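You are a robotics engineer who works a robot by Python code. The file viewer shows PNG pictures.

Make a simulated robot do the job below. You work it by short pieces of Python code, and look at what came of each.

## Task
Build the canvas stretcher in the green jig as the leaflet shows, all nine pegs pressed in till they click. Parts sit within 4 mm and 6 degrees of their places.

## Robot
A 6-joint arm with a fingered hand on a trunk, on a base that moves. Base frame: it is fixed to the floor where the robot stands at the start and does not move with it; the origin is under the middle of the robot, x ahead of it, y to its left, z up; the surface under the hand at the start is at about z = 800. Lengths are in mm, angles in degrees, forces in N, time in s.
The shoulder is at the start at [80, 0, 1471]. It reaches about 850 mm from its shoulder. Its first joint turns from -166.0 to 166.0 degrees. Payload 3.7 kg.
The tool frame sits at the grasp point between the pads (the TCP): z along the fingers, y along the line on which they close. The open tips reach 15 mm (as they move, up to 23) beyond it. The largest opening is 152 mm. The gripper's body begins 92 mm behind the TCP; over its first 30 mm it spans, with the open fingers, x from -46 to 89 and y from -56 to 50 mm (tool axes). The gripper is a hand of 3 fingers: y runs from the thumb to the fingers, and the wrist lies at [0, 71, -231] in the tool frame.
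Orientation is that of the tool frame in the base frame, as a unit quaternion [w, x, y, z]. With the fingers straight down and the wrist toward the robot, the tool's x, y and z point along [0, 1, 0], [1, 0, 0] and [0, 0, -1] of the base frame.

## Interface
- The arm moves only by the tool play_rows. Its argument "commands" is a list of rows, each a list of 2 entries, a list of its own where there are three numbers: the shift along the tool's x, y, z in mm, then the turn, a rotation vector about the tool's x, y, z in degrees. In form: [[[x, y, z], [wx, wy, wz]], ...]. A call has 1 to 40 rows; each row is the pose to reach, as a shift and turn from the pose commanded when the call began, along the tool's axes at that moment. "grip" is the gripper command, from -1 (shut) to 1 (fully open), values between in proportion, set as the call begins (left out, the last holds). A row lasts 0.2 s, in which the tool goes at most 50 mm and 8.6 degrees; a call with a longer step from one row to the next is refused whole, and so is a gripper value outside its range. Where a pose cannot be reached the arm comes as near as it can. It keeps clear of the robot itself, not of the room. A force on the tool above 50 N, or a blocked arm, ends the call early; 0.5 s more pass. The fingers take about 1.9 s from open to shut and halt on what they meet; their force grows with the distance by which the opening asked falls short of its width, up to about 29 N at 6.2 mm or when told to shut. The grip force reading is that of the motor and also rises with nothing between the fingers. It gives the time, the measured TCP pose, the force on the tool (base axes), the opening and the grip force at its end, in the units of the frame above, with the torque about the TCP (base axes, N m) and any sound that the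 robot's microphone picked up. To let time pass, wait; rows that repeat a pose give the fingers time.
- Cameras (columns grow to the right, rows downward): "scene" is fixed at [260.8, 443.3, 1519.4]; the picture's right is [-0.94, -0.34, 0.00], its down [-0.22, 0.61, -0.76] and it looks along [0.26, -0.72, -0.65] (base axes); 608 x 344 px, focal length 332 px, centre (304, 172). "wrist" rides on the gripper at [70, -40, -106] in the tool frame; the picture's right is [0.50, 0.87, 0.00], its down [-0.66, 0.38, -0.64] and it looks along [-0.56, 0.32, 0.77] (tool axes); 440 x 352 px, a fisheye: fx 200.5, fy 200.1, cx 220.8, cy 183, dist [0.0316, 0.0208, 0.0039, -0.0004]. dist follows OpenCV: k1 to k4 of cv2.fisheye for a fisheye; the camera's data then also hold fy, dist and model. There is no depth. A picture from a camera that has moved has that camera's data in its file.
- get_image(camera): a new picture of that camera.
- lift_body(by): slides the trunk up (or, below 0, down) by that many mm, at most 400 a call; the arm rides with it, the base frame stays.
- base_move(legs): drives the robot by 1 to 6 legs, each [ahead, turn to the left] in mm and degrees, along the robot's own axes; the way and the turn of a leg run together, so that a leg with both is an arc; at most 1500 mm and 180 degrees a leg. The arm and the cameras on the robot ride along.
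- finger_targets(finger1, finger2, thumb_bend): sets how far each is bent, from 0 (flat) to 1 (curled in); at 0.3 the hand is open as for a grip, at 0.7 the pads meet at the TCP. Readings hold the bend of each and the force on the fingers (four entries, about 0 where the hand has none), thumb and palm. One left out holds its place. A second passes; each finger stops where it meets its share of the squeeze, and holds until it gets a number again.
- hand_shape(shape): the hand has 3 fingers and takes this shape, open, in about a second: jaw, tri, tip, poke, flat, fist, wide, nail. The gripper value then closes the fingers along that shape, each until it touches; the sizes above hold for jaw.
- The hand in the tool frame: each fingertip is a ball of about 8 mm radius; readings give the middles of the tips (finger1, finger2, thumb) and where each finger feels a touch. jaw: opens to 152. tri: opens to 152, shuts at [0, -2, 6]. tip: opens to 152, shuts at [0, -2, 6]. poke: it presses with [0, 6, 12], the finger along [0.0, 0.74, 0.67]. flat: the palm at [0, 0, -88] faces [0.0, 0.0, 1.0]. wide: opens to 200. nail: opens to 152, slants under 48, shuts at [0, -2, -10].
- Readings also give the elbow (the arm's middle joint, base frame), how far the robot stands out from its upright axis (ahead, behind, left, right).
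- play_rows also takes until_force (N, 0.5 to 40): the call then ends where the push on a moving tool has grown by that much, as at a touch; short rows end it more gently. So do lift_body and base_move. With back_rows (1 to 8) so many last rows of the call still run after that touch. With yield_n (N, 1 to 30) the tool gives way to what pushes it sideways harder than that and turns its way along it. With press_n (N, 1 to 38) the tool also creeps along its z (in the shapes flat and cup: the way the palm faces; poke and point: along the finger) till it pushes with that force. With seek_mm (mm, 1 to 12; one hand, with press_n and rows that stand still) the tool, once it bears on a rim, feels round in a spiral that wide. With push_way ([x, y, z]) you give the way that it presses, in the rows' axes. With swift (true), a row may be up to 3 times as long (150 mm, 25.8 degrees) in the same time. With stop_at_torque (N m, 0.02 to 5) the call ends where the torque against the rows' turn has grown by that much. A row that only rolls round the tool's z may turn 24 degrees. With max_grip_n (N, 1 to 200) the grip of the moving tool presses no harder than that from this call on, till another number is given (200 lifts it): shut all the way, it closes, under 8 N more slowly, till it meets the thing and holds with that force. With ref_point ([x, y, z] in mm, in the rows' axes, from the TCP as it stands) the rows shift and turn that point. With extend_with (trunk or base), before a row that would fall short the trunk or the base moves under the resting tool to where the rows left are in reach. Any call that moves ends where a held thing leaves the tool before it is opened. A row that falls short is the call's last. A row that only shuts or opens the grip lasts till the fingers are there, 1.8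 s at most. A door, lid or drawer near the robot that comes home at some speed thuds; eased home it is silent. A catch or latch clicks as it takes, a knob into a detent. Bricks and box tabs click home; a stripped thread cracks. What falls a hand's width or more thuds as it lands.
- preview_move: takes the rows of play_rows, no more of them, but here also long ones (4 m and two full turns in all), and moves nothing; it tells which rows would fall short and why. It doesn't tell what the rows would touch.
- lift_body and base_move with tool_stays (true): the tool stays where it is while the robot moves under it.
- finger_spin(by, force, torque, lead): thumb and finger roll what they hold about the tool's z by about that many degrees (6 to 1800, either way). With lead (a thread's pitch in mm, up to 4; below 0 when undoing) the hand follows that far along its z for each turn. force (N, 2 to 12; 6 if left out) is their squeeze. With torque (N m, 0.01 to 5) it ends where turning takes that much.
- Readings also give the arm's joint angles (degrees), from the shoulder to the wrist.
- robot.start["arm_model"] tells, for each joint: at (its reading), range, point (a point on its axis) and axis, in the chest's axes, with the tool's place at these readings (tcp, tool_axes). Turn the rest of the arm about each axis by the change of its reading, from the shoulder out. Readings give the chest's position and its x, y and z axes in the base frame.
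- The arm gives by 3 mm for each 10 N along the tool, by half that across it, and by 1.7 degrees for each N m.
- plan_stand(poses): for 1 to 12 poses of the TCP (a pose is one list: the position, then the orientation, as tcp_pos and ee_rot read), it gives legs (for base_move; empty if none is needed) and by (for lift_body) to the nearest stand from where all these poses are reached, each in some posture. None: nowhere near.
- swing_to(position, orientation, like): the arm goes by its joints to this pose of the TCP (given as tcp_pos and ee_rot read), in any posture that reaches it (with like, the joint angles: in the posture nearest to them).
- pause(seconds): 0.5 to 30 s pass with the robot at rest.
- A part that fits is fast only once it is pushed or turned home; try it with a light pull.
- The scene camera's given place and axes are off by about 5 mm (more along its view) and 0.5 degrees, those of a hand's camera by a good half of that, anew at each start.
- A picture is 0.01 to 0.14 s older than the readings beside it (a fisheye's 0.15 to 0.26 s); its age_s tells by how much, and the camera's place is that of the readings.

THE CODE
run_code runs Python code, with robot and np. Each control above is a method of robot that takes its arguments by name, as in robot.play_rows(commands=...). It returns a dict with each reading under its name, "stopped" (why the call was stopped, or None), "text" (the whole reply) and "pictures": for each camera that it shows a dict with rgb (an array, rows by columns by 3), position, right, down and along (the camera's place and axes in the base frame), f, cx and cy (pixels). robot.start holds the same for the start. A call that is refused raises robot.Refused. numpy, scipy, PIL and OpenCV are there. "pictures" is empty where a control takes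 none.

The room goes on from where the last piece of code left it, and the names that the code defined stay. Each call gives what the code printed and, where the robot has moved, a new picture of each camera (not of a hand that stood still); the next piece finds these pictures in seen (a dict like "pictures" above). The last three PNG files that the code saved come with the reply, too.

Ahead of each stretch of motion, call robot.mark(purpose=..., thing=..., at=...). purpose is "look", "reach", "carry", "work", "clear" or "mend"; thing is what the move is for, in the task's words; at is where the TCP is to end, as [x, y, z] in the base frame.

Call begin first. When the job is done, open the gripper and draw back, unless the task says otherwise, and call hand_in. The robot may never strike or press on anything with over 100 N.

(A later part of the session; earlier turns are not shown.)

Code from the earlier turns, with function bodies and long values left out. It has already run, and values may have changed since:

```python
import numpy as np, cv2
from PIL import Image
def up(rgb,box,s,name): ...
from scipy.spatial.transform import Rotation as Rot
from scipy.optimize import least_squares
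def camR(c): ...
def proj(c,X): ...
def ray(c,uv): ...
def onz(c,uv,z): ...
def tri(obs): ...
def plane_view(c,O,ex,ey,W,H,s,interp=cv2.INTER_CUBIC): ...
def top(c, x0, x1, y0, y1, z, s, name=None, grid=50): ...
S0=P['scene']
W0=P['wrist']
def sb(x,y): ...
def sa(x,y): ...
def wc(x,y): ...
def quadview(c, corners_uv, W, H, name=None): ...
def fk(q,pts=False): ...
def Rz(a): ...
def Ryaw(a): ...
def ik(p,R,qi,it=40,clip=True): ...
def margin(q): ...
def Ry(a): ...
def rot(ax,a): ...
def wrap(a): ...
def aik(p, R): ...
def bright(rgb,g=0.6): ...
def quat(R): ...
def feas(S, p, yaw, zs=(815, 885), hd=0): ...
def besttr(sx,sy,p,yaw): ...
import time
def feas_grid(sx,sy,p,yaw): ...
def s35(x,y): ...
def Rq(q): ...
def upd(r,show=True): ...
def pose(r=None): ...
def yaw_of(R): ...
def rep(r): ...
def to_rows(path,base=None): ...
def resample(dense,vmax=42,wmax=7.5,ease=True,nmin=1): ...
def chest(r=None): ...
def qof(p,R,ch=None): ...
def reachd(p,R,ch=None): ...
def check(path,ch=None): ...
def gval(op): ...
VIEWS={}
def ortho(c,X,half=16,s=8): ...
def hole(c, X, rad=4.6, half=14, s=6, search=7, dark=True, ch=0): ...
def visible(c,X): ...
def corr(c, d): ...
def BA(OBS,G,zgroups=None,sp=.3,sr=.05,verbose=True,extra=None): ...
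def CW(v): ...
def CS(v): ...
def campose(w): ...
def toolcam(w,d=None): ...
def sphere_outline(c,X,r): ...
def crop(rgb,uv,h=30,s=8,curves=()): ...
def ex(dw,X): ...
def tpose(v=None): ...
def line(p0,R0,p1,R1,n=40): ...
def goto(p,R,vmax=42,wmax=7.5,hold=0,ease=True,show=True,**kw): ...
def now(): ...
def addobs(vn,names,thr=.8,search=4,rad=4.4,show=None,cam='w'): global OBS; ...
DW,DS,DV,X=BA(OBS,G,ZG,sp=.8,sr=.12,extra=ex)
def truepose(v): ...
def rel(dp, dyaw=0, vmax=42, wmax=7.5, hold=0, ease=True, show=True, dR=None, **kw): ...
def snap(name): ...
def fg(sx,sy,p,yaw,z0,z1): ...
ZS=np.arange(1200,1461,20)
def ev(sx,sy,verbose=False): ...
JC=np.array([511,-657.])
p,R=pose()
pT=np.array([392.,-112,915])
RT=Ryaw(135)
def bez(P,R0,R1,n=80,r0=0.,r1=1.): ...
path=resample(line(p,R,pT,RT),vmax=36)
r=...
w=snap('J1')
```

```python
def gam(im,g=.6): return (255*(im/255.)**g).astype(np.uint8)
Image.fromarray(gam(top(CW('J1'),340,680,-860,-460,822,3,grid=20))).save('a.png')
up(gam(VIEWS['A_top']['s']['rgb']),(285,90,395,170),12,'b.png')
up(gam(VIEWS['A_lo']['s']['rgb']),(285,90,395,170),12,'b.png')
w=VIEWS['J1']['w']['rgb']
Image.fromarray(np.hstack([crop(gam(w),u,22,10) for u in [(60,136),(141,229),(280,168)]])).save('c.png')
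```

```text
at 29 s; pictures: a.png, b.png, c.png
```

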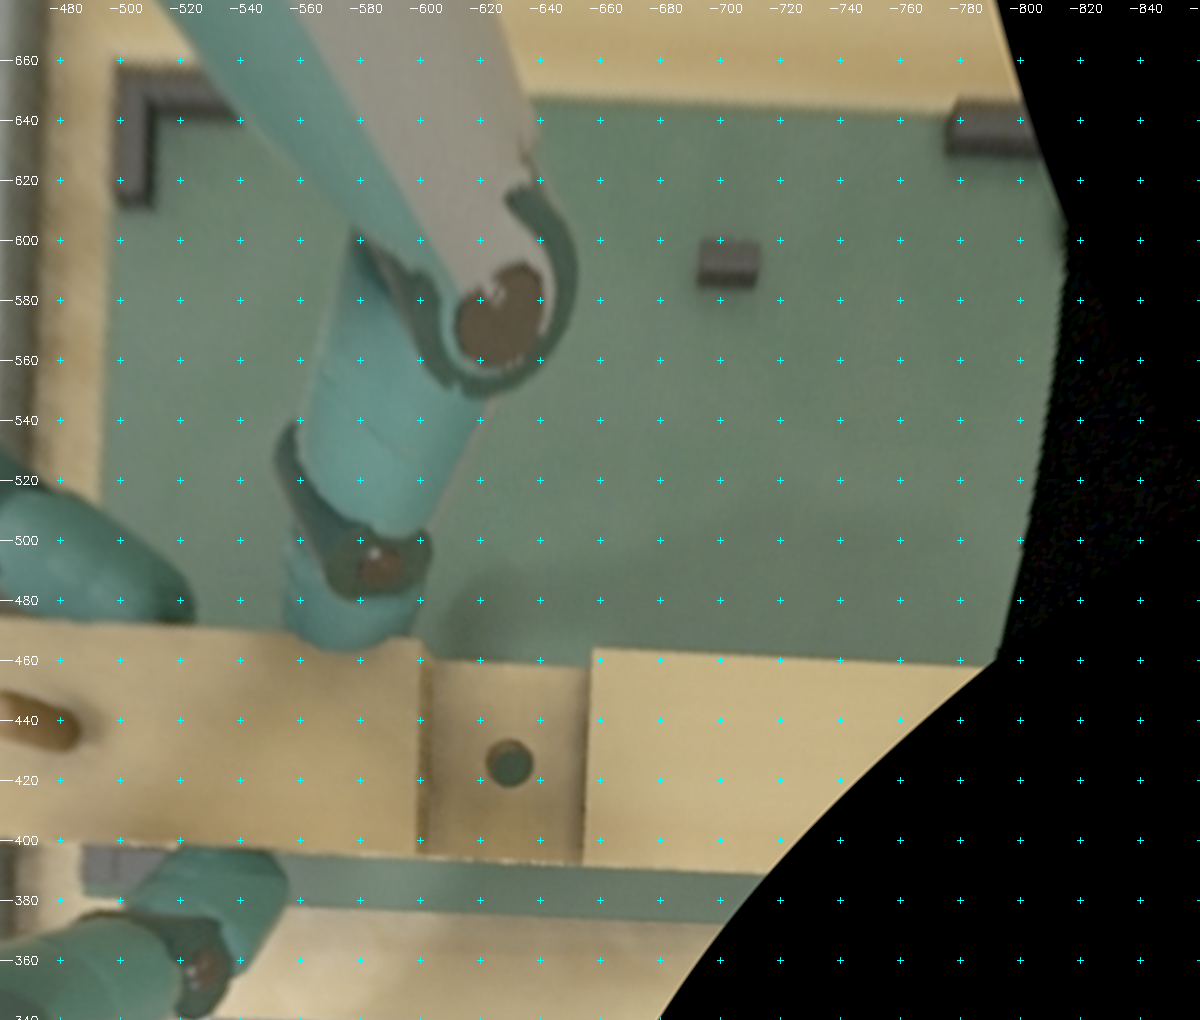

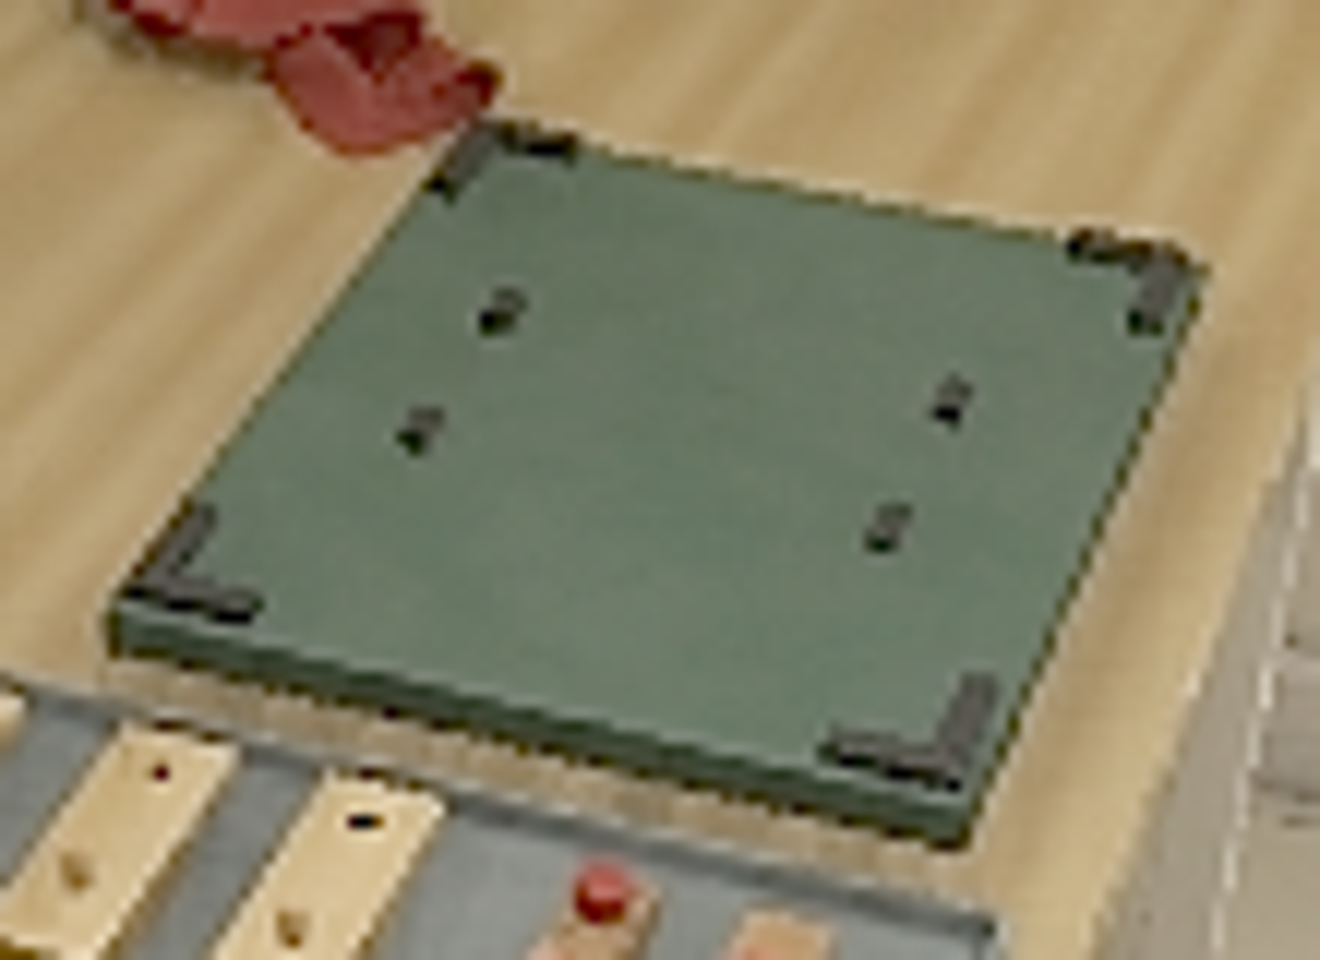

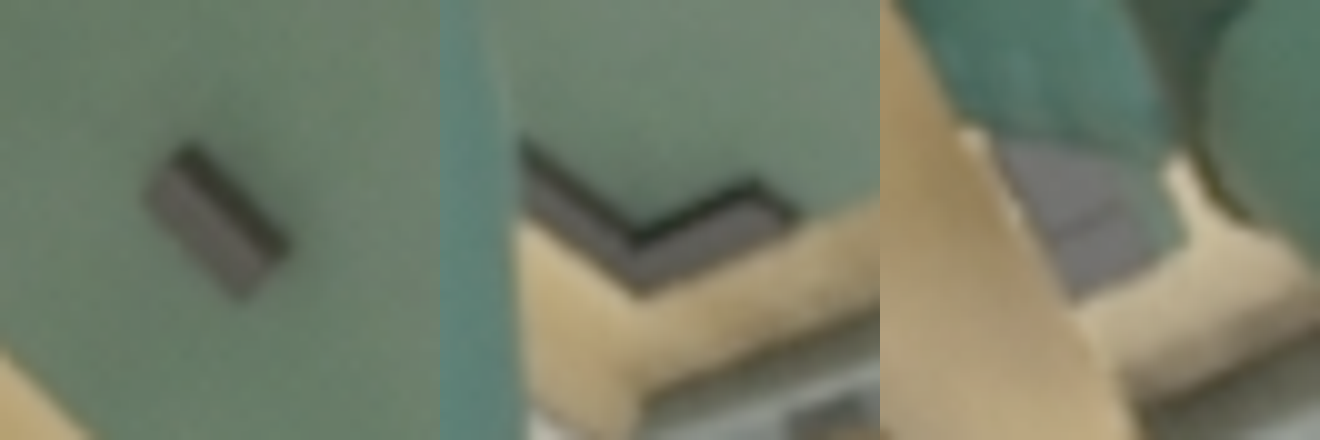

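```python
from scipy.ndimage import gaussian_filter
def rays_cam(c,U):
    if c.get('model')=='fisheye':
        a=(U[...,0]-c['cx'])/c['f'];b=(U[...,1]-c['cy'])/c['fy'];td=np.hypot(a,b)+1e-12;k=c['dist'];th=td.copy()
        for i in range(20): th=td/(1+k[0]*th**2+k[1]*th**4+k[2]*th**6+k[3]*th**8)
        return np.stack([a/td*np.sin(th),b/td*np.sin(th),np.cos(th)],-1)
    return np.stack([(U[...,0]-c['cx'])/c['f'],(U[...,1]-c['cy'])/c['f'],np.ones(U.shape[:-1])],-1)
def cast(o,d,solids):
    # solids: ('b',lo,hi,mat) boxes, ('c',xy,r,z0,z1,mat) upright cylinders, ('h',xy,r,z,mat) painted discs. returns ids
    best=np.full(len(d),1e9,np.float32);ids=np.zeros(len(d),np.int16);inv=(1/np.where(np.abs(d)<1e-9,1e-9,d)).astype(np.float32)
    for s in solids:
        if s[0]=='b':
            t0=(np.float32(s[1])-o).astype(np.float32)*inv;t1=(np.float32(s[2])-o).astype(np.float32)*inv
            tn=np.minimum(t0,t1);tf=np.maximum(t0,t1);ta=np.maximum(np.maximum(tn[:,0],tn[:,1]),tn[:,2]);tb=np.minimum(np.minimum(tf[:,0],tf[:,1]),tf[:,2])
            m=(ta<tb)&(ta>0)&(ta<best)
            if m.any(): best[m]=ta[m];ids[m]=s[3]*3+tn[m].argmax(1)
        elif s[0]=='h':
            t=(s[3]+.02-o[2])*inv[:,2];m=(t>0)&(t<best)&(np.hypot(o[0]+t*d[:,0]-s[1][0],o[1]+t*d[:,1]-s[1][1])<s[2]);best[m]=t[m];ids[m]=s[4]*3+2
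        else:
            t=(s[4]-o[2])*inv[:,2];m=(t>0)&(t<best)&(np.hypot(o[0]+t*d[:,0]-s[1][0],o[1]+t*d[:,1]-s[1][1])<s[2]);best[m]=t[m];ids[m]=s[5]*3+2
            ox,oy=o[0]-s[1][0],o[1]-s[1][1];A=d[:,0]**2+d[:,1]**2;B=ox*d[:,0]+oy*d[:,1];D=B*B-A*(ox*ox+oy*oy-s[2]**2)
            t=(-B-np.sqrt(np.maximum(D,0)))/A;z=o[2]+t*d[:,2];m=(D>0)&(t>0)&(t<best)&(z>s[3])&(z<s[4]);best[m]=t[m];ids[m]=s[5]*3
    return ids
class Patch:
    def __init__(s,c,uv,h,mask=None,ss=4,sig=0.7):
        H,W=c['rgb'].shape[:2];hx,hy=(h,h) if np.isscalar(h) else h
        s.x0=max(0,int(uv[0])-hx);s.x1=min(W,int(uv[0])+hx+1);s.y0=max(0,int(uv[1])-hy);s.y1=min(H,int(uv[1])+hy+1);s.ss=ss;s.sig=sig
        xs=s.x0+(np.arange((s.x1-s.x0)*ss)+.5)/ss-.5;ys=s.y0+(np.arange((s.y1-s.y0)*ss)+.5)/ss-.5
        U=np.stack(np.meshgrid(xs,ys),-1);s.sh=U.shape[:2]
        rs=np.random.RandomState(0);U=U+(rs.rand(*U.shape)-.5)/ss
        s.d=rays_cam(c,U).reshape(-1,3).astype(np.float32)
        s.im=c['rgb'][s.y0:s.y1,s.x0:s.x1].astype(float)
        s.m=np.ones(s.im.shape[:2],bool) if mask is None else mask[s.y0:s.y1,s.x0:s.x1].copy()
        s.m[[0,-1],:]=False;s.m[:,[0,-1]]=False
    def res(s,c,p,R,solids,vis=False):
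        ids=cast(R.T@(c['position']-p),s.d@(camR(c)@R).astype(np.float32),solids).reshape(s.sh)
        A=[]
        for i in np.unique(ids):
            a=cv2.resize((ids==i).astype(np.float32),(s.im.shape[1],s.im.shape[0]),interpolation=cv2.INTER_AREA)
            A.append(cv2.GaussianBlur(a,(0,0),s.sig,borderType=cv2.BORDER_REPLICATE))
        A=np.stack(A,-1);Am=A[s.m];Y=s.im[s.m];mu=Y.mean(0)
        co=np.linalg.solve(Am.T@Am+.05*np.eye(Am.shape[1]),Am.T@(Y-mu))+mu
        if vis:
            M=np.clip(A@co,0,255)*s.m[...,None];return np.vstack([s.im,M,128+3*(s.im-M)*s.m[...,None]]).clip(0,255).astype(np.uint8)
        return (Am@co-Y).ravel()
def gn(fun,x0,steps,it=8,verbose=False):
    x=np.array(x0,float);steps=np.array(steps,float)
    def rob(r): return 1/np.sqrt(1+(r/3)**2)
    for k in range(it):
        r=fun(x);J=np.stack([(fun(x+np.eye(len(x))[i]*steps[i])-fun(x-np.eye(len(x))[i]*steps[i]))/(2*steps[i]) for i in range(len(x))],1)
        w=rob(r);Hh=(J*w[:,None]).T@J;dx=-np.linalg.solve(Hh,(J*w[:,None]).T@r)
        x=x+dx*min(1,6/np.abs(dx/steps).max())
        if verbose: print(k,round(float(np.sqrt((r**2).mean())),3),round(float(np.abs(dx/steps).max()),2))
        if np.abs(dx/steps).max()<.12: break
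    return x,np.sqrt(np.diag(np.linalg.inv(Hh)))
def sheet(ims,name,s=5,W=1500):
    ims=[cv2.resize(gam(i),None,fx=s,fy=s,interpolation=cv2.INTER_NEAREST) for i in ims];rows=[[]];x=0
    for i in ims:
        if x+i.shape[1]>W and rows[-1]: rows.append([]);x=0
        rows[-1].append(i);x+=i.shape[1]+4
    out=[]
    for r_ in rows:
        h=max(i.shape[0] for i in r_);o=np.zeros((h+4,W,3),np.uint8);x=0
        for i in r_: o[:i.shape[0],x:x+i.shape[1]]=i[:,:W-x];x+=i.shape[1]+4
        out.append(o)
    Image.fromarray(np.vstack(out)).save(name)
JP=dict(cx=511.,cy=-658.,a=-2.3,zt=822.,Px=136.,Py=165.,T=20.,Ix=122.,Iy=151.,ws=10.,hs=6.,ex=82.,ey=111.,Kx=83.,wk=8.,Ky=40.,lk=10.)
def jig_solids(j):
    S=[('b',[-900,-900,-j['T']-10],[900,900,-j['T']],1),('b',[-j['Px'],-j['Py'],-j['T']],[j['Px'],j['Py'],0],2)]
    def B(x0,x1,y0,y1): S.append(('b',[min(x0,x1),min(y0,y1),0],[max(x0,x1),max(y0,y1),j['hs']],3))
    for a in(1,-1):
        for b in(1,-1):
            B(a*j['Ix'],a*(j['Ix']+j['ws']),b*j['ey'],b*(j['Iy']+j['ws']));B(a*j['ex'],a*(j['Ix']+j['ws']),b*j['Iy'],b*(j['Iy']+j['ws']))
            B(a*j['Kx'],a*(j['Kx']-j['wk']),b*(j['Ky']-j['lk']),b*(j['Ky']+j['lk']))
    return S
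def jpose(j): return np.array([j['cx'],j['cy'],j['zt']]),Rz(j['a'])
def J2W(x,j=None): p,R=jpose(j or JP);return np.asarray(x,float)@R.T+p
def polymask(c,polys,s=3):
    H,W=c['rgb'].shape[:2];m=np.ones((H,W),np.uint8)
    for P_ in polys: cv2.fillPoly(m,[np.int32(np.round(np.array(P_)/s))],0)
    if c.get('model')=='fisheye':
        yy,xx=np.mgrid[:H,:W];m[np.hypot(xx-c['cx'],yy-c['cy'])>232]=0
    return m.astype(bool)
# hand and bar in the J1 picture (3x coordinates)
HAND_A=[[(195,880),(230,540),(245,480),(300,450),(370,470),(460,440),(530,410),(610,470),(560,560),(490,580),(385,605),(403,880),(400,1056),(190,1056)],
 [(600,545),(710,545),(712,1056),(605,1056)],[(760,400),(800,370),(935,380),(1020,450),(1090,470),(1120,900),(915,900),(945,570),(865,492),(790,480)],
 [(185,0),(505,0),(622,165),(706,305),(815,485),(915,690),(805,735),(590,500),(525,410),(425,290)]]
mJ1=polymask(VIEWS['J1']['w'],HAND_A+[[(715,0),(1320,0),(1320,500),(925,400)]])
mS=polymask(W0,[[(130,900),(135,450),(210,330),(300,280),(350,320),(295,480),(285,580),(330,680),(390,880)],[(475,735),(530,720),(610,790),(560,830),(420,800)]])
mSc=polymask(S0,[[(300,80),(330,80),(329,98.5),(323,100),(318,104),(305,104)]],1)
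def mkp(c,pts,h,m,sig): return [Patch(c,proj(c,J2W(p)),h,m,sig=sig) for p in pts]
cS=CW('start');cC=CS('A_lo');cJ=CW('J1')
PS=mkp(cS,[(112,136,0),(-112,136,0)],14,mS,.8)+mkp(cS,[(79,40,3),(79,-40,3),(-79,40,3),(-79,-40,3),(0,165,-8),(136,0,0),(0,-165,0),(-136,60,0),(112,-140,0)],7,mS,.8)
PC=mkp(cC,[(112,140,0),(-112,140,0),(-112,-140,0),(112,-140,0)],8,mSc,.5)+mkp(cC,[(79,40,3),(79,-40,3),(-79,40,3),(-79,-40,3),(0,165,-8),(136,0,0),(0,-165,0),(-136,0,0)],5,mSc,.5)
PJ=mkp(cJ,[(112,146,3)],16,mJ1,.7)+mkp(cJ,[(79,-40,3),(127,-122,3),(136,-70,0),(136,0,0),(-136,-30,0),(-136,30,0),(20,165,0),(-128,158,3)],11,mJ1,.7)
KEYS=list(JP);x0=np.r_[[JP[k] for k in KEYS],np.zeros(12)]
def fj(x):
    j=dict(zip(KEYS,x));n=len(KEYS);p,R=jpose(j);S=jig_solids(j);r=[]
    for c,Ps in((cS,PS),(corr(cC,x[n:n+6]),PC),(corr(cJ,x[n+6:]),PJ)):
        r+=[q.res(c,p,R,S)/4 for q in Ps]
    r+=[x[n:n+3]/.3,x[n+3:n+6]/.03,x[n+6:n+9]/.7,x[n+9:]/.08,(x[:n]-x0[:n])/5]
    return np.concatenate(r)
steps=[.1 if k=='a' else .4 for k in KEYS]+[.4]*3+[.05]*3+[.4]*3+[.08]*3
t0=time.time();x,sd=gn(fj,x0,steps,it=8,verbose=True);print(time.time()-t0)
JP=dict(zip(KEYS,x));print({k:(round(v,2),round(s,2)) for (k,v),s in zip(JP.items(),sd)},np.round(x[len(KEYS):],2))
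n=len(KEYS);p,R=jpose(JP);S=jig_solids(JP)
sheet([q.res(c,p,R,S,True) for c,Ps in((cS,PS),(corr(cC,x[n:n+6]),PC),(corr(cJ,x[n+6:]),PJ)) for q in Ps],'a.png')
dJ1=x[n+6:]
```

```text
0 2.248 3.97
1 1.964 4.74
2 1.878 5.6
3 1.831 7.42
4 1.785 3.13
5 1.775 0.85
6 1.772 1.34
7 1.774 0.67
99.62127757072449
{'cx': (np.float64(511.35), np.float64(0.02)), 'cy': (np.float64(-656.36), np.float64(0.05)), 'a': (np.float64(-2.21), np.float64(0.01)), 'zt': (np.float64(822.01), np.float64(0.04)), 'Px': (np.float64(137.0), np.float64(0.02)), 'Py': (np.float64(167.81), np.float64(0.04)), 'T': (np.float64(17.32), np.float64(0.05)), 'Ix': (np.float64(120.63), np.float64(0.03)), 'Iy': (np.float64(151.33), np.float64(0.04)), 'ws': (np.float64(11.15), np.float64(0.04)), 'hs': (np.float64(7.11), np.float64(0.03)), 'ex': (np.float64(91.16), np.float64(0.05)), 'ey': (np.float64(109.74), np.float64(0.06)), 'Kx': (np.float64(83.0), np.float64(0.07)), 'wk': (np.float64(9.11), np.float64(0.08)), 'Ky': (np.float64(39.4), np.float64(0.05)), 'lk': (np.float64(9.6), np.float64(0.04))} [ 1.49  0.18  2.4   0.02 -0.04 -0.14 -0.32  2.56  0.08 -0.01  0.46 -0.07]
at 29 s; pictures: a.png
```

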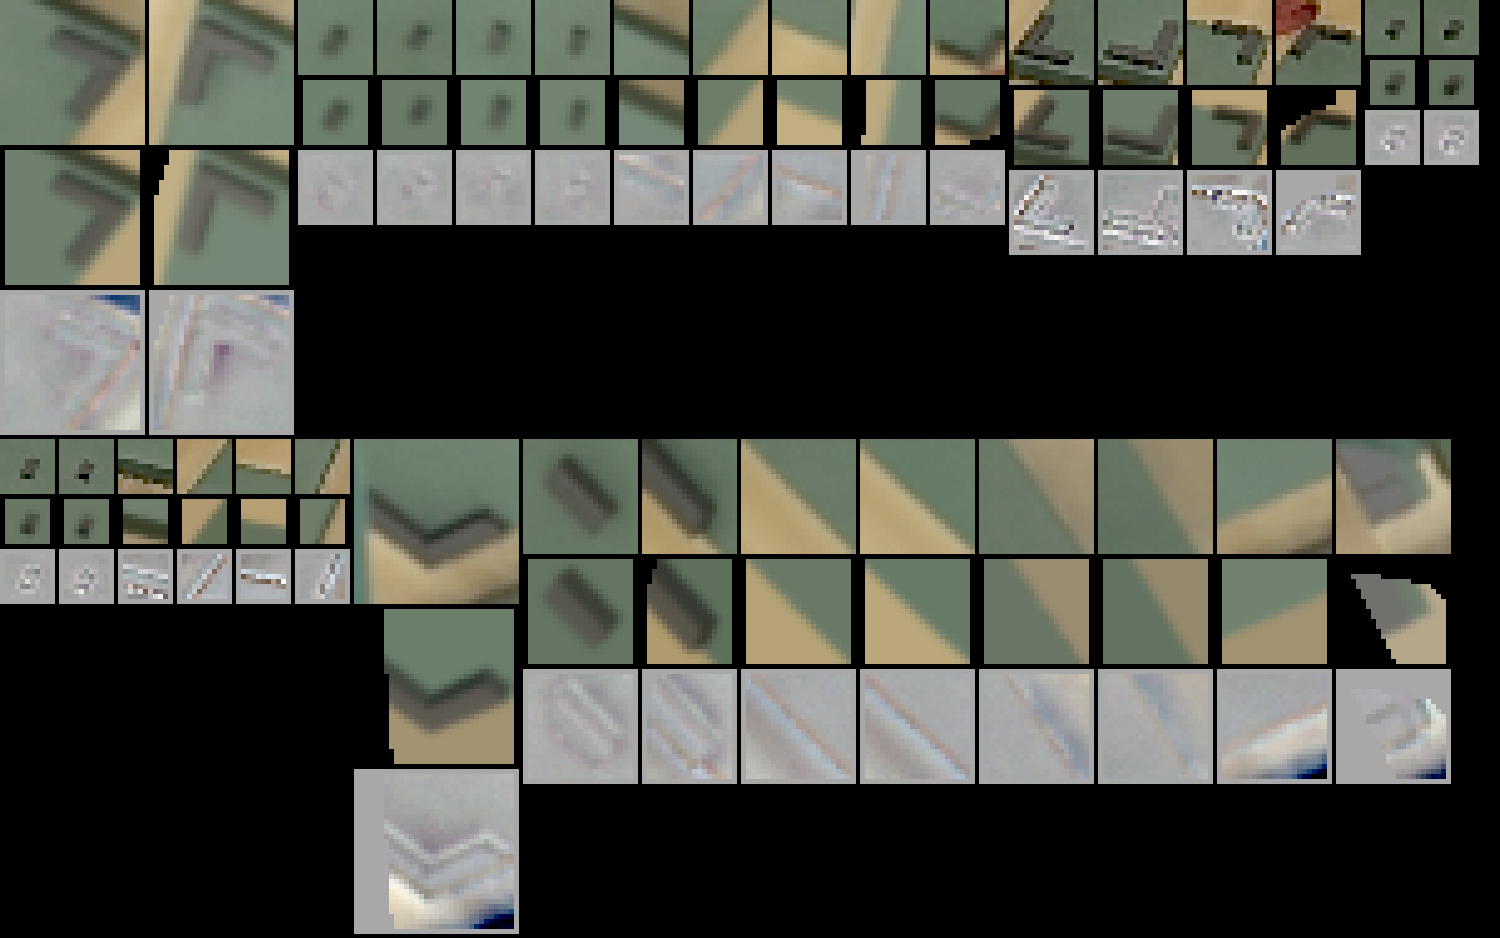

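```python
from scipy.ndimage import map_coordinates
def lum(c): return c['rgb'].astype(np.float32)@np.float32([.299,.587,.114])
def seg(a,b,step=3.,trim=2.):
    a=np.array(a,float);b=np.array(b,float);L=np.linalg.norm(b-a);t=(b-a)/L
    s=np.linspace(trim,L-trim,max(2,int((L-2*trim)/step)+1));return np.c_[a+s[:,None]*t,np.tile(t,(len(s),1))]
def circ(cn,r,n=16):
    a=np.linspace(0,2*np.pi,n,endpoint=False);return np.c_[np.array(cn,float)+r*np.c_[np.cos(a),np.sin(a),0*a],np.c_[-np.sin(a),np.cos(a),0*a]]
def find_edges(c,Ew,mask=None,rng=2.5,thr=4.,L=None):
    # Ew: n x 6 (point, tangent) in the camera's world. returns found pixel, normal, ok, strength
    L=lum(c) if L is None else L;H,W=L.shape
    u=proj(c,Ew[:,:3]);t=proj(c,Ew[:,:3]+.2*Ew[:,3:])-u;t/=np.linalg.norm(t,axis=1,keepdims=True)+1e-12;n=np.c_[-t[:,1],t[:,0]]
    s=np.arange(-rng-1.5,rng+1.51,.125);pr=0
    for o in(-.8,0,.8):
        Q=u[:,None]+n[:,None]*s[None,:,None]+o*t[:,None];pr=pr+map_coordinates(L,[Q[...,1],Q[...,0]],order=3,mode='nearest')/3
    g=np.abs(pr[:,8:]-pr[:,:-8]);sg=s[4:-4];wgt=np.exp(-.5*(sg/(rng*1.2))**2)*(np.abs(sg)<=rng)
    i=(g*wgt).argmax(1);ok=(g[np.arange(len(g)),i]>thr)&(np.abs(sg[i])<rng-.1)
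    off=np.zeros(len(g));st=np.zeros(len(g))
    for k in range(len(g)):
        a=max(0,i[k]-8);b=i[k]+9;j=a+g[k,a:b].argmax();a=max(0,j-8);b=j+9;w=np.maximum(g[k,a:b]-.6*g[k,j],0);off[k]=(w*sg[a:b]).sum()/max(w.sum(),1e-9);st[k]=g[k,j]
    ok&=(u[:,0]>3)&(u[:,0]<W-4)&(u[:,1]>3)&(u[:,1]<H-4)&(((Ew[:,:3]-c['position'])@c['along'])>0)
    if c.get('model')=='fisheye': ok&=np.hypot(u[:,0]-c['cx'],u[:,1]-c['cy'])<231
    if mask is not None:
        ui=np.clip(np.round(u).astype(int),0,[W-1,H-1]);ok&=mask[ui[:,1],ui[:,0]]
    return u+n*off[:,None],n,ok,st
def xf(E,p,R): return np.c_[E[:,:3]@R.T+p,E[:,3:]@R.T]
def dpose(p,R,d): return p+R@d[:3],R@cv2.Rodrigues(np.radians(np.asarray(d[3:6],float)))[0]
def edgefit(c,Efun,p,R,mask=None,prior=(5,5,5,3,3,3),par0=(),parsd=(),rngs=(5,3,2,1.5),show=None,thr=4.,box=None,sc=3):
    x=np.r_[np.zeros(6),par0];x0=x.copy();sdp=np.r_[prior,parsd];L=lum(c)
    for rng in rngs:
        u,n,ok,st=find_edges(c,xf(Efun(*x[6:]),*dpose(p,R,x)),mask,rng,thr,L)
        def f(x):
            e=((proj(c,xf(Efun(*x[6:]),*dpose(p,R,x))[ok,:3])-u[ok])*n[ok]).sum(1)
            return np.r_[e/.25,(x-x0)/sdp*2]
        s=least_squares(f,x,loss='cauchy' if rng<=3 else 'soft_l1',f_scale=2 if rng<=2 else 4);x=s.x
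    e=f(x)[:ok.sum()]*.25
    if show:
        im=np.array(Image.fromarray(gam(c['rgb'])).resize((c['rgb'].shape[1]*sc,c['rgb'].shape[0]*sc),Image.BICUBIC))
        um=proj(c,xf(Efun(*x[6:]),*dpose(p,R,x))[:,:3]);ee=np.full(len(um),9.);ee[ok]=np.abs(e)
        for q,o,r_ in zip(um,ok,ee):
            if np.abs(q).max()<2000: cv2.circle(im,tuple(np.int32((q+.5)*sc*16-8)),20,(0,255,0) if r_<.5 else((255,0,0) if o else (0,0,255)),-1,cv2.LINE_AA,4)
        if box: im=im[box[1]*sc:box[3]*sc,box[0]*sc:box[2]*sc]
        Image.fromarray(im).save(show)
    info=dict(n=int(ok.sum()),med=round(float(np.median(np.abs(e))),2),inl=round(float((np.abs(e)<.5).mean()),2),d=np.round(x,2))
    return (*dpose(p,R,x),x[6:],info)
# bar frame: origin at the middle of its underside, x across, y along, z up
TH=17.8;HL=8.9
def longE(w=37.3,nw=28.5,el=112.5,hl=150.,hp=131.35,hr=4.3):
    h=w/2;E=[]
    for a in(1,-1):
        for b in(1,-1):
            E+=[seg([a*h,b*14,TH],[a*h,b*112,TH],5),seg([a*h,b*122,HL],[a*h,b*150,HL],4)]
        E+=[seg([a*h,-9,HL],[a*h,9,HL]),seg([-h,a*nw/2,TH],[h,a*nw/2,TH],4.1),seg([-h,a*el,TH],[h,a*el,TH],4.1),seg([-h,a*hl,HL],[h,a*hl,HL],2.1),circ([0,a*hp,HL],hr)]
    return np.vstack(E+[circ([0,0,HL],hr,24)])
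def handmask(v,grow=3):
    w=VIEWS[v]['w'];rgb=cv2.GaussianBlur(w['rgb'].astype(np.float32),(0,0),.8);r_,g_,b_=rgb[...,0],rgb[...,1],rgb[...,2]
    teal=(g_>1.35*r_)&(b_>1.18*r_)&(g_>25)
    m=cv2.morphologyEx(teal.astype(np.uint8),cv2.MORPH_OPEN,np.ones((3,3),np.uint8))
    m=cv2.morphologyEx(m,cv2.MORPH_CLOSE,np.ones((13,13),np.uint8))
    m=cv2.dilate(m,np.ones((2*grow+1,2*grow+1),np.uint8));m[285:]=1
    return m==0
pA=np.array([*X['A1'][:2],X['A1'][2]-HL]);RA0=Rz(-2.3)
for v in('A_lo','A_dn2'):
    p,R,par,info=edgefit(CW(v),longE,pA,RA0,handmask(v),prior=(5,5,.5,.1,.1,2),par0=(37.3,28.5,112.5,150,131.35,4.3),parsd=(2,2,2,2,.05,1),show='a.png');print(v,np.round(p,1),info)
pt,Rt=tpose('A_grip');pb=Rt.T@(pA-pt);Rb=Rt.T@Rz(.5)
for v in('A_grip','A_up','A_top','A_in','J1'):
    pb,Rb,par,info=edgefit(toolcam(VIEWS[v]['w']),longE,pb,Rb,handmask(v),show='b.png')
    E_=Ryaw(0)@Rb;print(v,np.round(pb,2),np.round(Rot.from_matrix(E_).as_euler('ZXY',degrees=True),2),info)
```

```text
Traceback (most recent call last):
  File "code30", line 64, in <module>
    p,R,par,info=edgefit(CW(v),longE,pA,RA0,handmask(v),prior=(5,5,.5,.1,.1,2),par0=(37.3,28.5,112.5,150,131.35,4.3),parsd=(2,2,2,2,.05,1),show='a.png');print(v,np.round(p,1),info)
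                 ~~~~~~~^^^^^^^^^^^^^^^^^^^^^^^^^^^^^^^^^^^^^^^^^^^^^^^^^^^^^^^^^^^^^^^^^^^^^^^^^^^^^^^^^^^^^^^^^^^^^^^^^^^^^^^^^^^^^^^^^^^^^^^^^^^^^^^^
  File "code30", line 35, in edgefit
    s=least_squares(f,x,loss='cauchy' if rng<=3 else 'soft_l1',f_scale=2 if rng<=2 else 4);x=s.x
  File "code30", line 33, in f
    e=((proj(c,xf(Efun(*x[6:]),*dpose(p,R,x))[ok,:3])-u[ok])*n[ok]).sum(1)
               ~~~~~~~~~~~~~~~~~~~~~~~~~~~~~~^^^^^^^
IndexError: boolean index did not match indexed array along axis 0; size of axis is 234 but size of corresponding boolean axis is 238
at 29 s; pictures: none, as the robot has not moved
```

```python
def sgn(a,b,n,trim=2.):
    a=np.array(a,float);b=np.array(b,float);L=np.linalg.norm(b-a);t=(b-a)/L
    s=np.linspace(trim,L-trim,n);return np.c_[a+s[:,None]*t,np.tile(t,(n,1))]
def longE(w=37.3,nw=28.5,el=112.5,hl=150.,hp=131.35,hr=4.3):
    h=w/2;E=[]
    for a in(1,-1):
        for b in(1,-1):
            E+=[sgn([a*h,b*14,TH],[a*h,b*112,TH],22),sgn([a*h,b*124,HL],[a*h,b*150,HL],6)]
        E+=[sgn([a*h,-9,HL],[a*h,9,HL],4),sgn([-h,a*nw/2,TH],[h,a*nw/2,TH],10),sgn([-h,a*el,TH],[h,a*el,TH],8),sgn([-h,a*hl,HL],[h,a*hl,HL],12),circ([0,a*hp,HL],hr,12)]
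    return np.vstack(E+[circ([0,0,HL],hr,24)])
for v in('A_lo','A_dn2'):
    p,R,par,info=edgefit(CW(v),longE,pA,RA0,handmask(v),prior=(5,5,.5,.1,.1,2),par0=(37.3,28.5,112.5,150,131.35,4.3),parsd=(2,2,2,2,.05,1),show='a.png');print(v,np.round(p,1),info)
pt,Rt=tpose('A_grip');pb=Rt.T@(pA-pt);Rb=Rt.T@Rz(.5)
for v in('A_grip','A_up','A_top','A_in','J1'):
    pb,Rb,par,info=edgefit(toolcam(VIEWS[v]['w']),longE,pb,Rb,handmask(v),show='b.png')
    E_=Ryaw(0)@Rb;print(v,np.round(pb,2),np.round(Rot.from_matrix(E_).as_euler('ZXY',degrees=True),2),info)
```

```text
A_lo [687.1 -31.7 806.9] {'n': 162, 'med': 0.08, 'inl': 0.96, 'd': array([ 8.0000e-02, -1.3000e-01,  1.6000e-01,  3.0000e-02,  0.0000e+00,
       -4.0000e-02,  3.6180e+01,  2.8980e+01,  1.1293e+02,  1.4959e+02,
        1.3135e+02,  4.2800e+00])}
A_dn2 [686.7 -30.7 805.2] {'n': 151, 'med': 0.09, 'inl': 0.99, 'd': array([-3.6000e-01,  8.3000e-01, -1.5800e+00,  1.0000e-02,  1.0000e-02,
        1.0000e-02,  3.5970e+01,  2.8940e+01,  1.1294e+02,  1.4987e+02,
        1.3135e+02,  4.4000e+00])}
A_grip [ 33.77 -37.86  17.48] [-118.03    0.84   -0.48] {'n': 146, 'med': 0.29, 'inl': 0.64, 'd': array([-1.12,  1.04, -1.12,  0.85, -0.35, -0.84])}
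A_up [ 34.36 -37.41  17.72] [-118.09    1.2    -0.55] {'n': 140, 'med': 0.39, 'inl': 0.65, 'd': array([-0.73,  0.12, -0.23,  0.36, -0.07, -0.07])}
A_top [ 34.4  -37.45  17.75] [-118.08    1.26   -1.33] {'n': 143, 'med': 0.39, 'inl': 0.59, 'd': array([-0.02, -0.06, -0.03,  0.06, -0.78,  0.01])}
A_in [ 34.36 -37.55  18.03] [-117.96    1.44   -1.66] {'n': 136, 'med': 0.34, 'inl': 0.72, 'd': array([ 0.08, -0.08, -0.27,  0.18, -0.32,  0.12])}
J1 [ 34.28 -38.13  17.93] [-117.99    1.46   -2.87] {'n': 142, 'med': 0.28, 'inl': 0.71, 'd': array([ 0.34, -0.47,  0.1 ,  0.02, -1.22, -0.03])}
at 29 s; pictures: a.png, b.png
```

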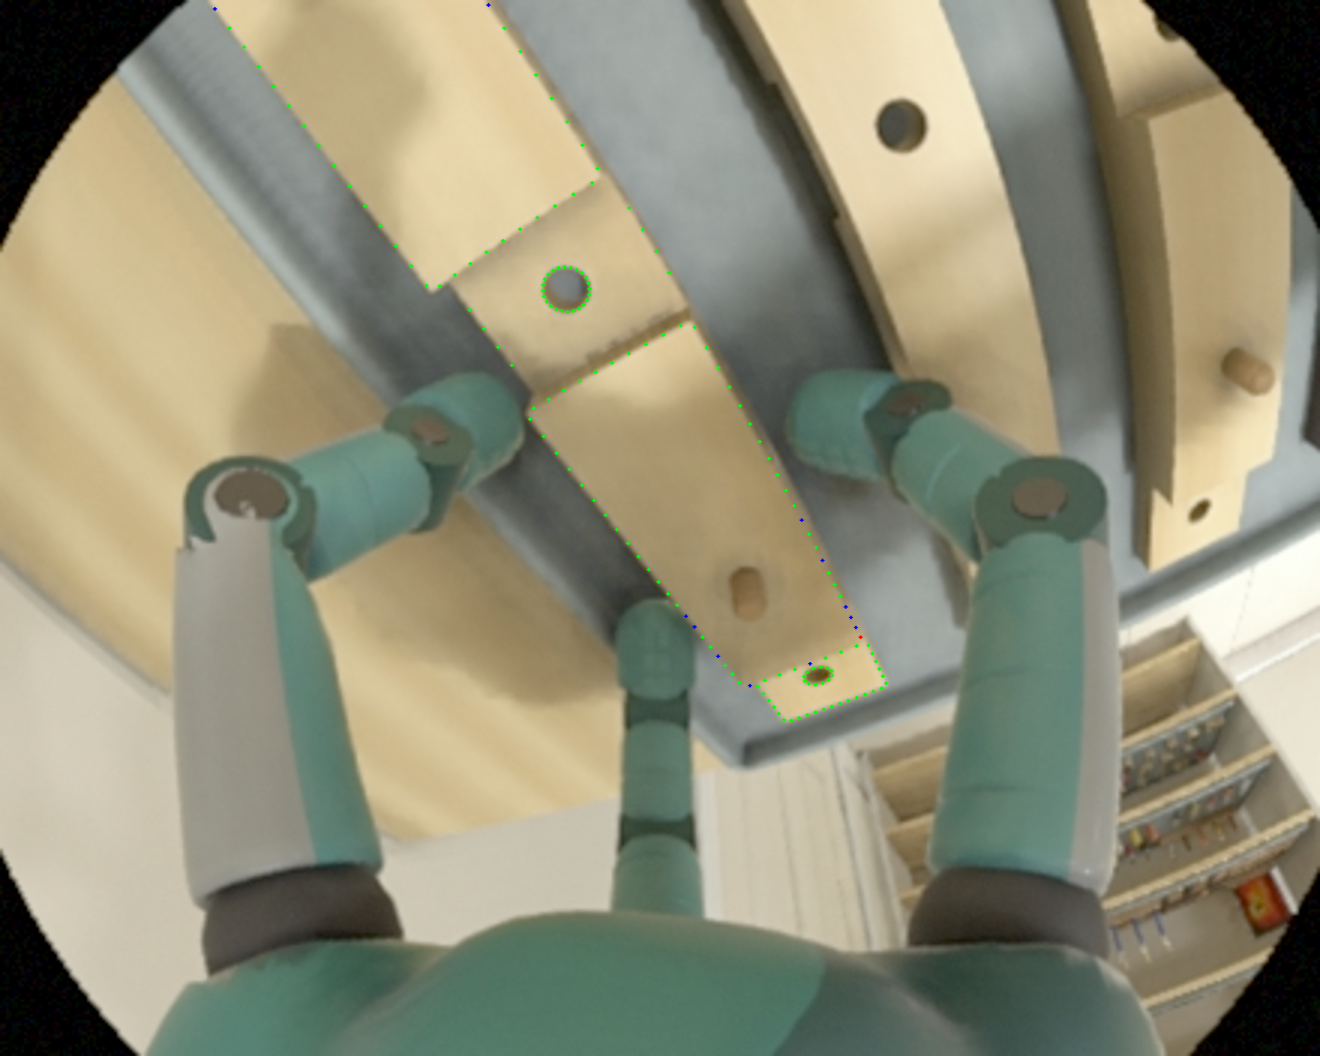

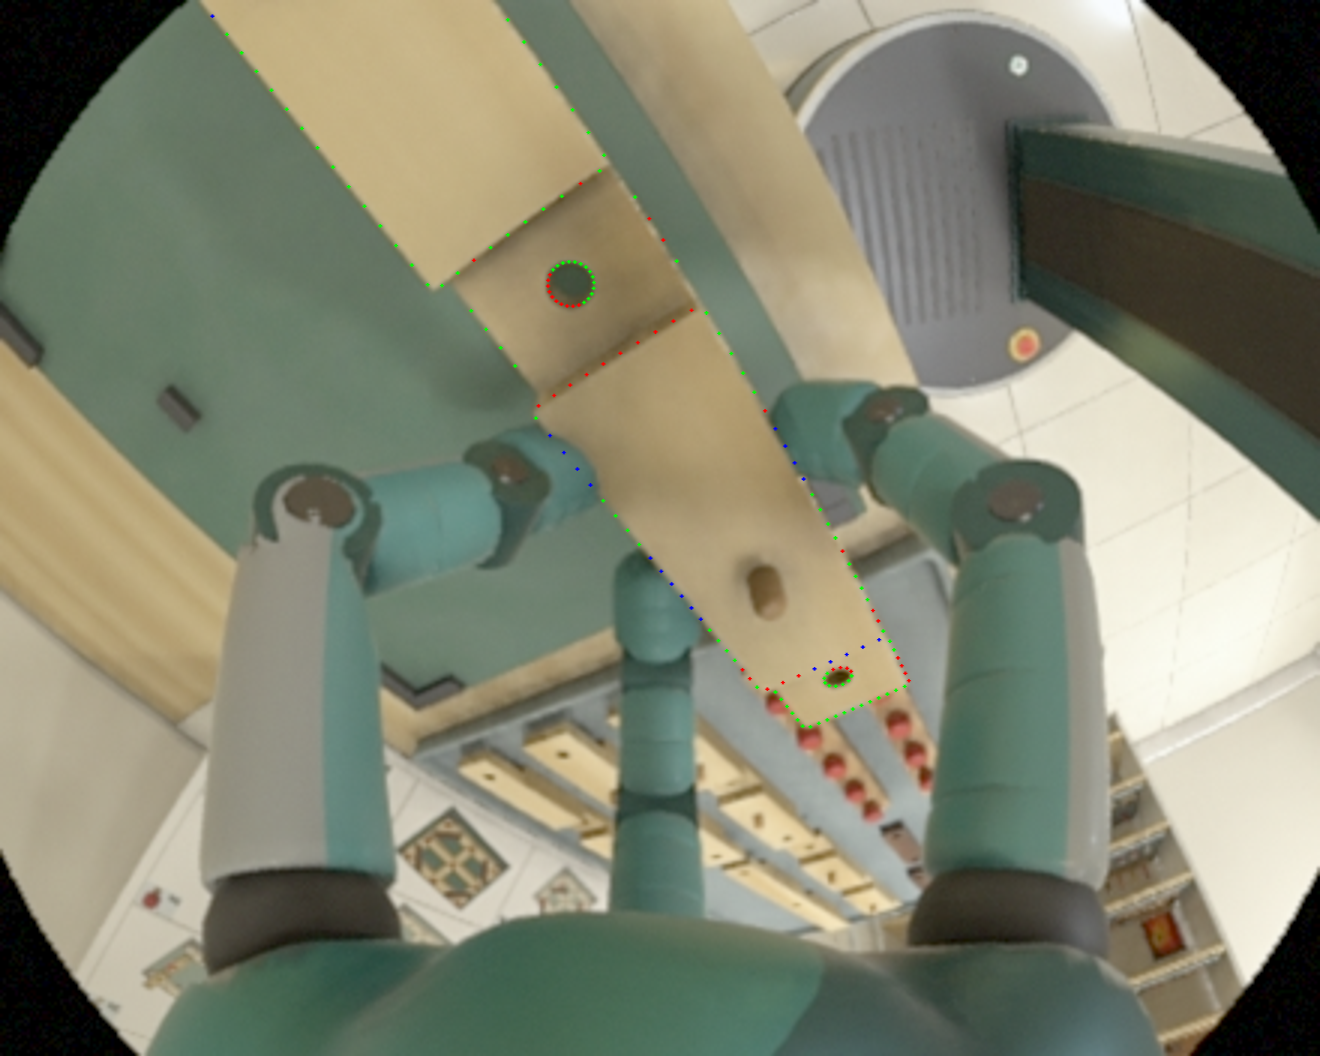

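```python
TH=18.;HL=9.
longE.__defaults__=(36.05,29.,112.95,149.65,131.4,4.35)
np.set_printoptions(suppress=True,linewidth=200)
for v in('A_dn2','A_grip','A_up','A_top','A_in','J1'):
    if v=='A_dn2': pt,Rt=tpose(v);pb=Rt.T@(pA-pt);Rb=Rt.T@RA0
    if v=='A_grip': Rb=Rb@Rz(2.5);pb=pb
    pb,Rb,par,info=edgefit(toolcam(VIEWS[v]['w']),longE,pb,Rb,handmask(v),show='b.png')
    E_=Ryaw(0)@Rb;print(v,np.round(pb,2),np.round(Rot.from_matrix(E_).as_euler('ZXY',degrees=True),2),info)
def jigE(j=None):
    j=j or JP;E=[];Ix,Iy,ws,hs,ex_,ey,Kx,wk,Ky,lk,Px,Py=[j[k] for k in 'Ix Iy ws hs ex ey Kx wk Ky lk Px Py'.split()]
    return E
cJ2=corr(CW('J1'),dJ1)
ptJ,RtJ=campose(corr(VIEWS['J1']['w'],dJ1));print(np.round(ptJ,1),yaw_of(RtJ),np.degrees(RtJ[:2,2]))
pj,Rj=jpose(JP)
print('bar in jig frame',Rj.T@(ptJ+RtJ@pb-pj),Rot.from_matrix(Rj.T@RtJ@Rb).as_euler('ZXY',degrees=True))
```

```text
A_dn2 [ 33.22 -38.43  18.56] [-119.96    0.18   -0.13] {'n': 151, 'med': 0.1, 'inl': 0.99, 'd': array([-0.28,  0.9 , -2.01,  0.15, -0.01,  0.05])}
A_grip [ 33.71 -38.05  16.04] [-118.15    0.25   -3.14] {'n': 143, 'med': 0.1, 'inl': 0.93, 'd': array([-0.6 ,  0.11,  2.53,  0.05, -3.  , -0.69])}
A_up [ 34.3  -37.7   16.42] [-118.11    0.68   -3.31] {'n': 136, 'med': 0.1, 'inl': 0.94, 'd': array([-0.7 ,  0.03, -0.35,  0.43, -0.17,  0.02])}
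A_top [ 34.43 -37.68  16.3 ] [-118.14    0.69   -3.6 ] {'n': 145, 'med': 0.13, 'inl': 0.91, 'd': array([-0.12, -0.04,  0.13,  0.01, -0.29, -0.04])}
A_in [ 34.36 -37.8   16.45] [-118.05    0.9    -4.26] {'n': 132, 'med': 0.2, 'inl': 0.88, 'd': array([ 0.11, -0.07, -0.15,  0.21, -0.66,  0.08])}
J1 [ 34.51 -38.36  16.06] [-118.14    0.78   -4.87] {'n': 141, 'med': 0.21, 'inl': 0.95, 'd': array([ 0.17, -0.56,  0.39, -0.12, -0.61, -0.09])}
[ 417.2 -589.5  919.1] 115.92670122416725 [-0.20920019 -0.03070902]
bar in jig frame [-109.02844721   13.02526685   81.09636524] [-0.00828264  0.74477172 -4.6584293 ]
at 29 s; pictures: b.png
```

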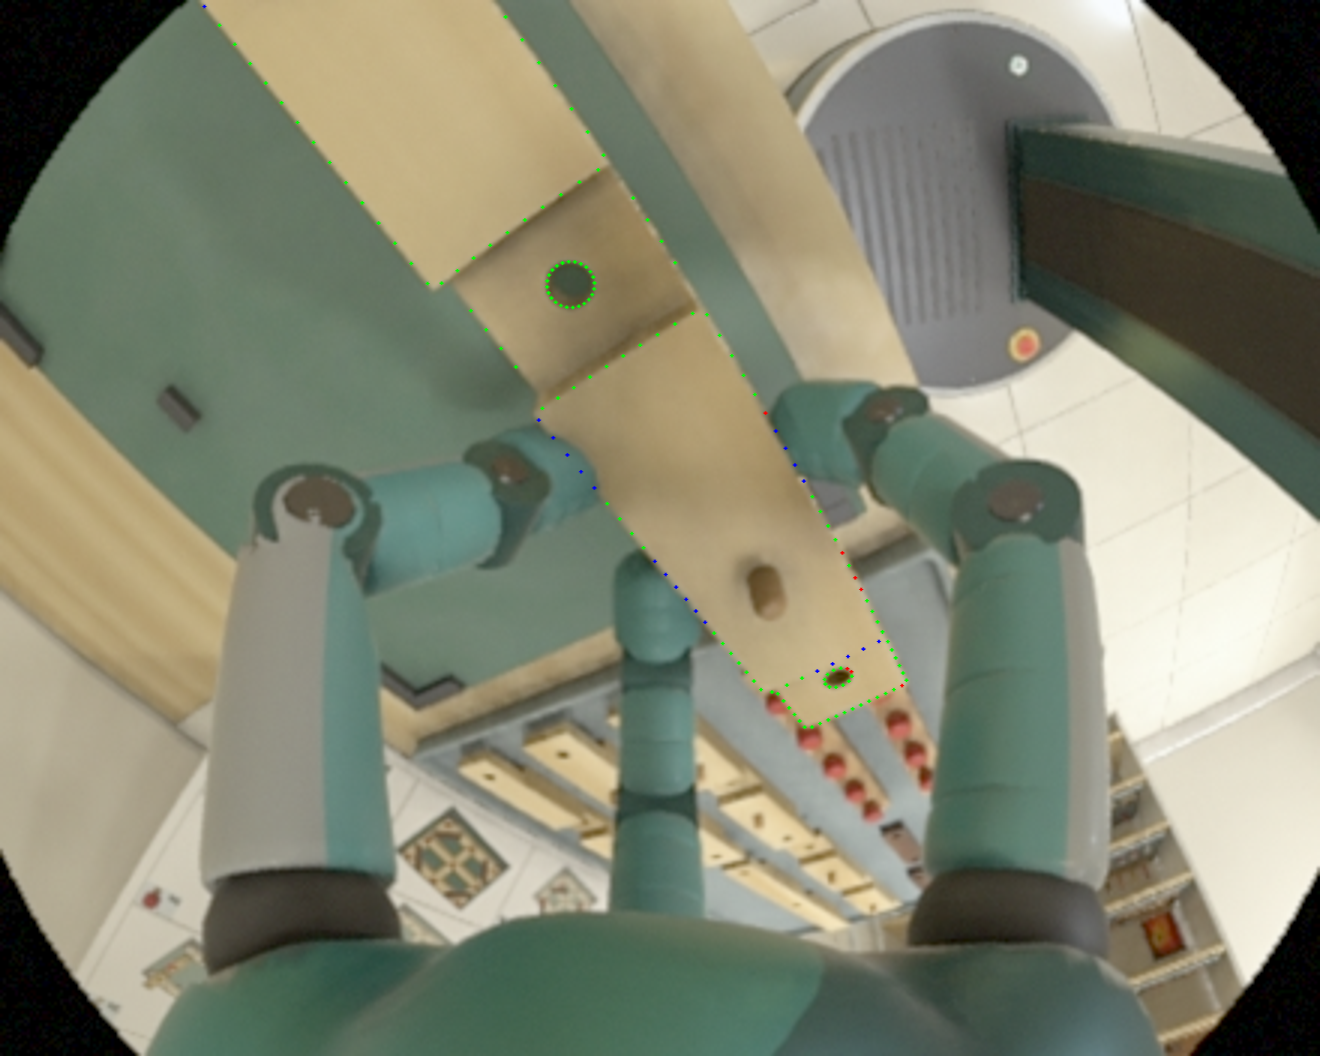

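```python
def eul(R): return np.round(Rot.from_matrix(R).as_euler('ZXY',degrees=True),2)
def Reul(z,x,y): return Rot.from_euler('ZXY',[z,x,y],degrees=True).as_matrix()
def tool_for(pobj,Robj,pb,Rb):
    Rt=Robj@Rb.T;return pobj-Rt@pb,Rt
def moveby(b,p1,R1,vmax=42,wmax=7.5,hold=0,ease=True,dry=False,**kw):
    path=resample(line(*b,p1,R1),vmax,wmax,ease);path+=[path[-1]]*hold
    if dry: check(path);print(robot.preview_move(commands=to_rows(path,b))['text']);return
    r=upd(robot.play_rows(commands=to_rows(path,b),**kw));return r
p1,R1=tool_for(J2W([-101.6,0,16]),Rj@Reul(0,0,-3.5),pb,Rb);print(p1,yaw_of(R1),np.degrees(R1[:2,2]),qof(p1,R1),qof(p1-[0,0,15],R1))
moveby((ptJ,RtJ),p1,R1,vmax=22,dry=True)
```

```text
[ 424.45463408 -602.65242142  853.08069673] 115.94230272063226 [-1.39527178 -0.73022014] [  12.76777788   -0.84847613    0.          114.05707008  -21.32773754  -78.98325905 -151.16565023] [  12.76830075   -1.4590058     0.          111.38034752  -21.59518142  -75.923636   -149.93399978]
rows 6 min joint margin 17.0 max reach 392.7
every row is in reach
fingertips at the last pose, as now bent (base frame): [[386.0, -602.0, 844.0], [433.0, -589.0, 847.0], [431.0, -624.0, 848.0]]
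at 29 s; pictures: scene, wrist
```

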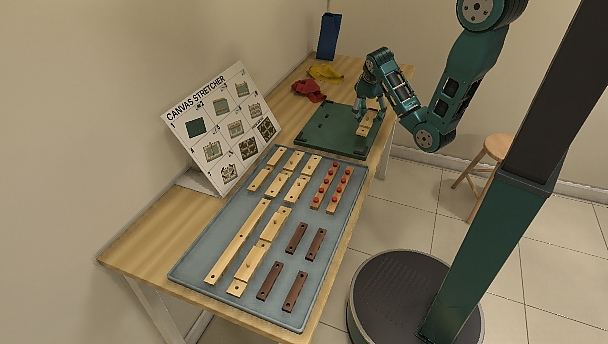

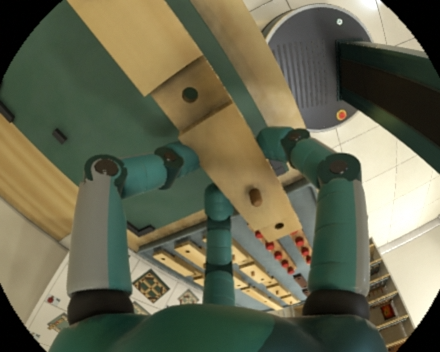

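```python
r=moveby((ptJ,RtJ),p1,R1,vmax=22);now()
w=snap('J2');up(gam(w['rgb'],.75),(0,0,440,352),3,'a.png')
Image.fromarray(gam(top(CW('J2'),350,680,-820,-470,828,4,grid=20))).save('b.png')
```

```text
t=30.8 stop=None p=[ 423.1 -605.1  849.8] yaw=115.54 zax=[-1.35 -0.78] F=[0.0, -1.5, -0.4] M=[0.03, 0.02, 0.02] open=42.3 gf=17.8 ff=[20.5, 12.9, 0.0, 0.0, 7.3, 0.0] tips=[[30.6, 18.1, 6.9], [-16.3, 10.7, 2.5], [0.0, -21.0, 2.7]] q=[13.1, -1.0, 0.0, 113.6, -21.4, -78.3, -150.9] ch=[83.4, -357.6, 1354.3]
   >> touch: [[26.5, 16.7, 6.1], [-12.1, 12.5, 7.3], [4.4, -17.6, 3.1]]
   >> joints allow a turn about the tool's z of: [70.0, -10.0]
   cam-derived [ 424.4 -604.2  850. ] 115.5 [-1.26 -0.71]
at 31 s; pictures: scene, wrist, a.png, b.png
```

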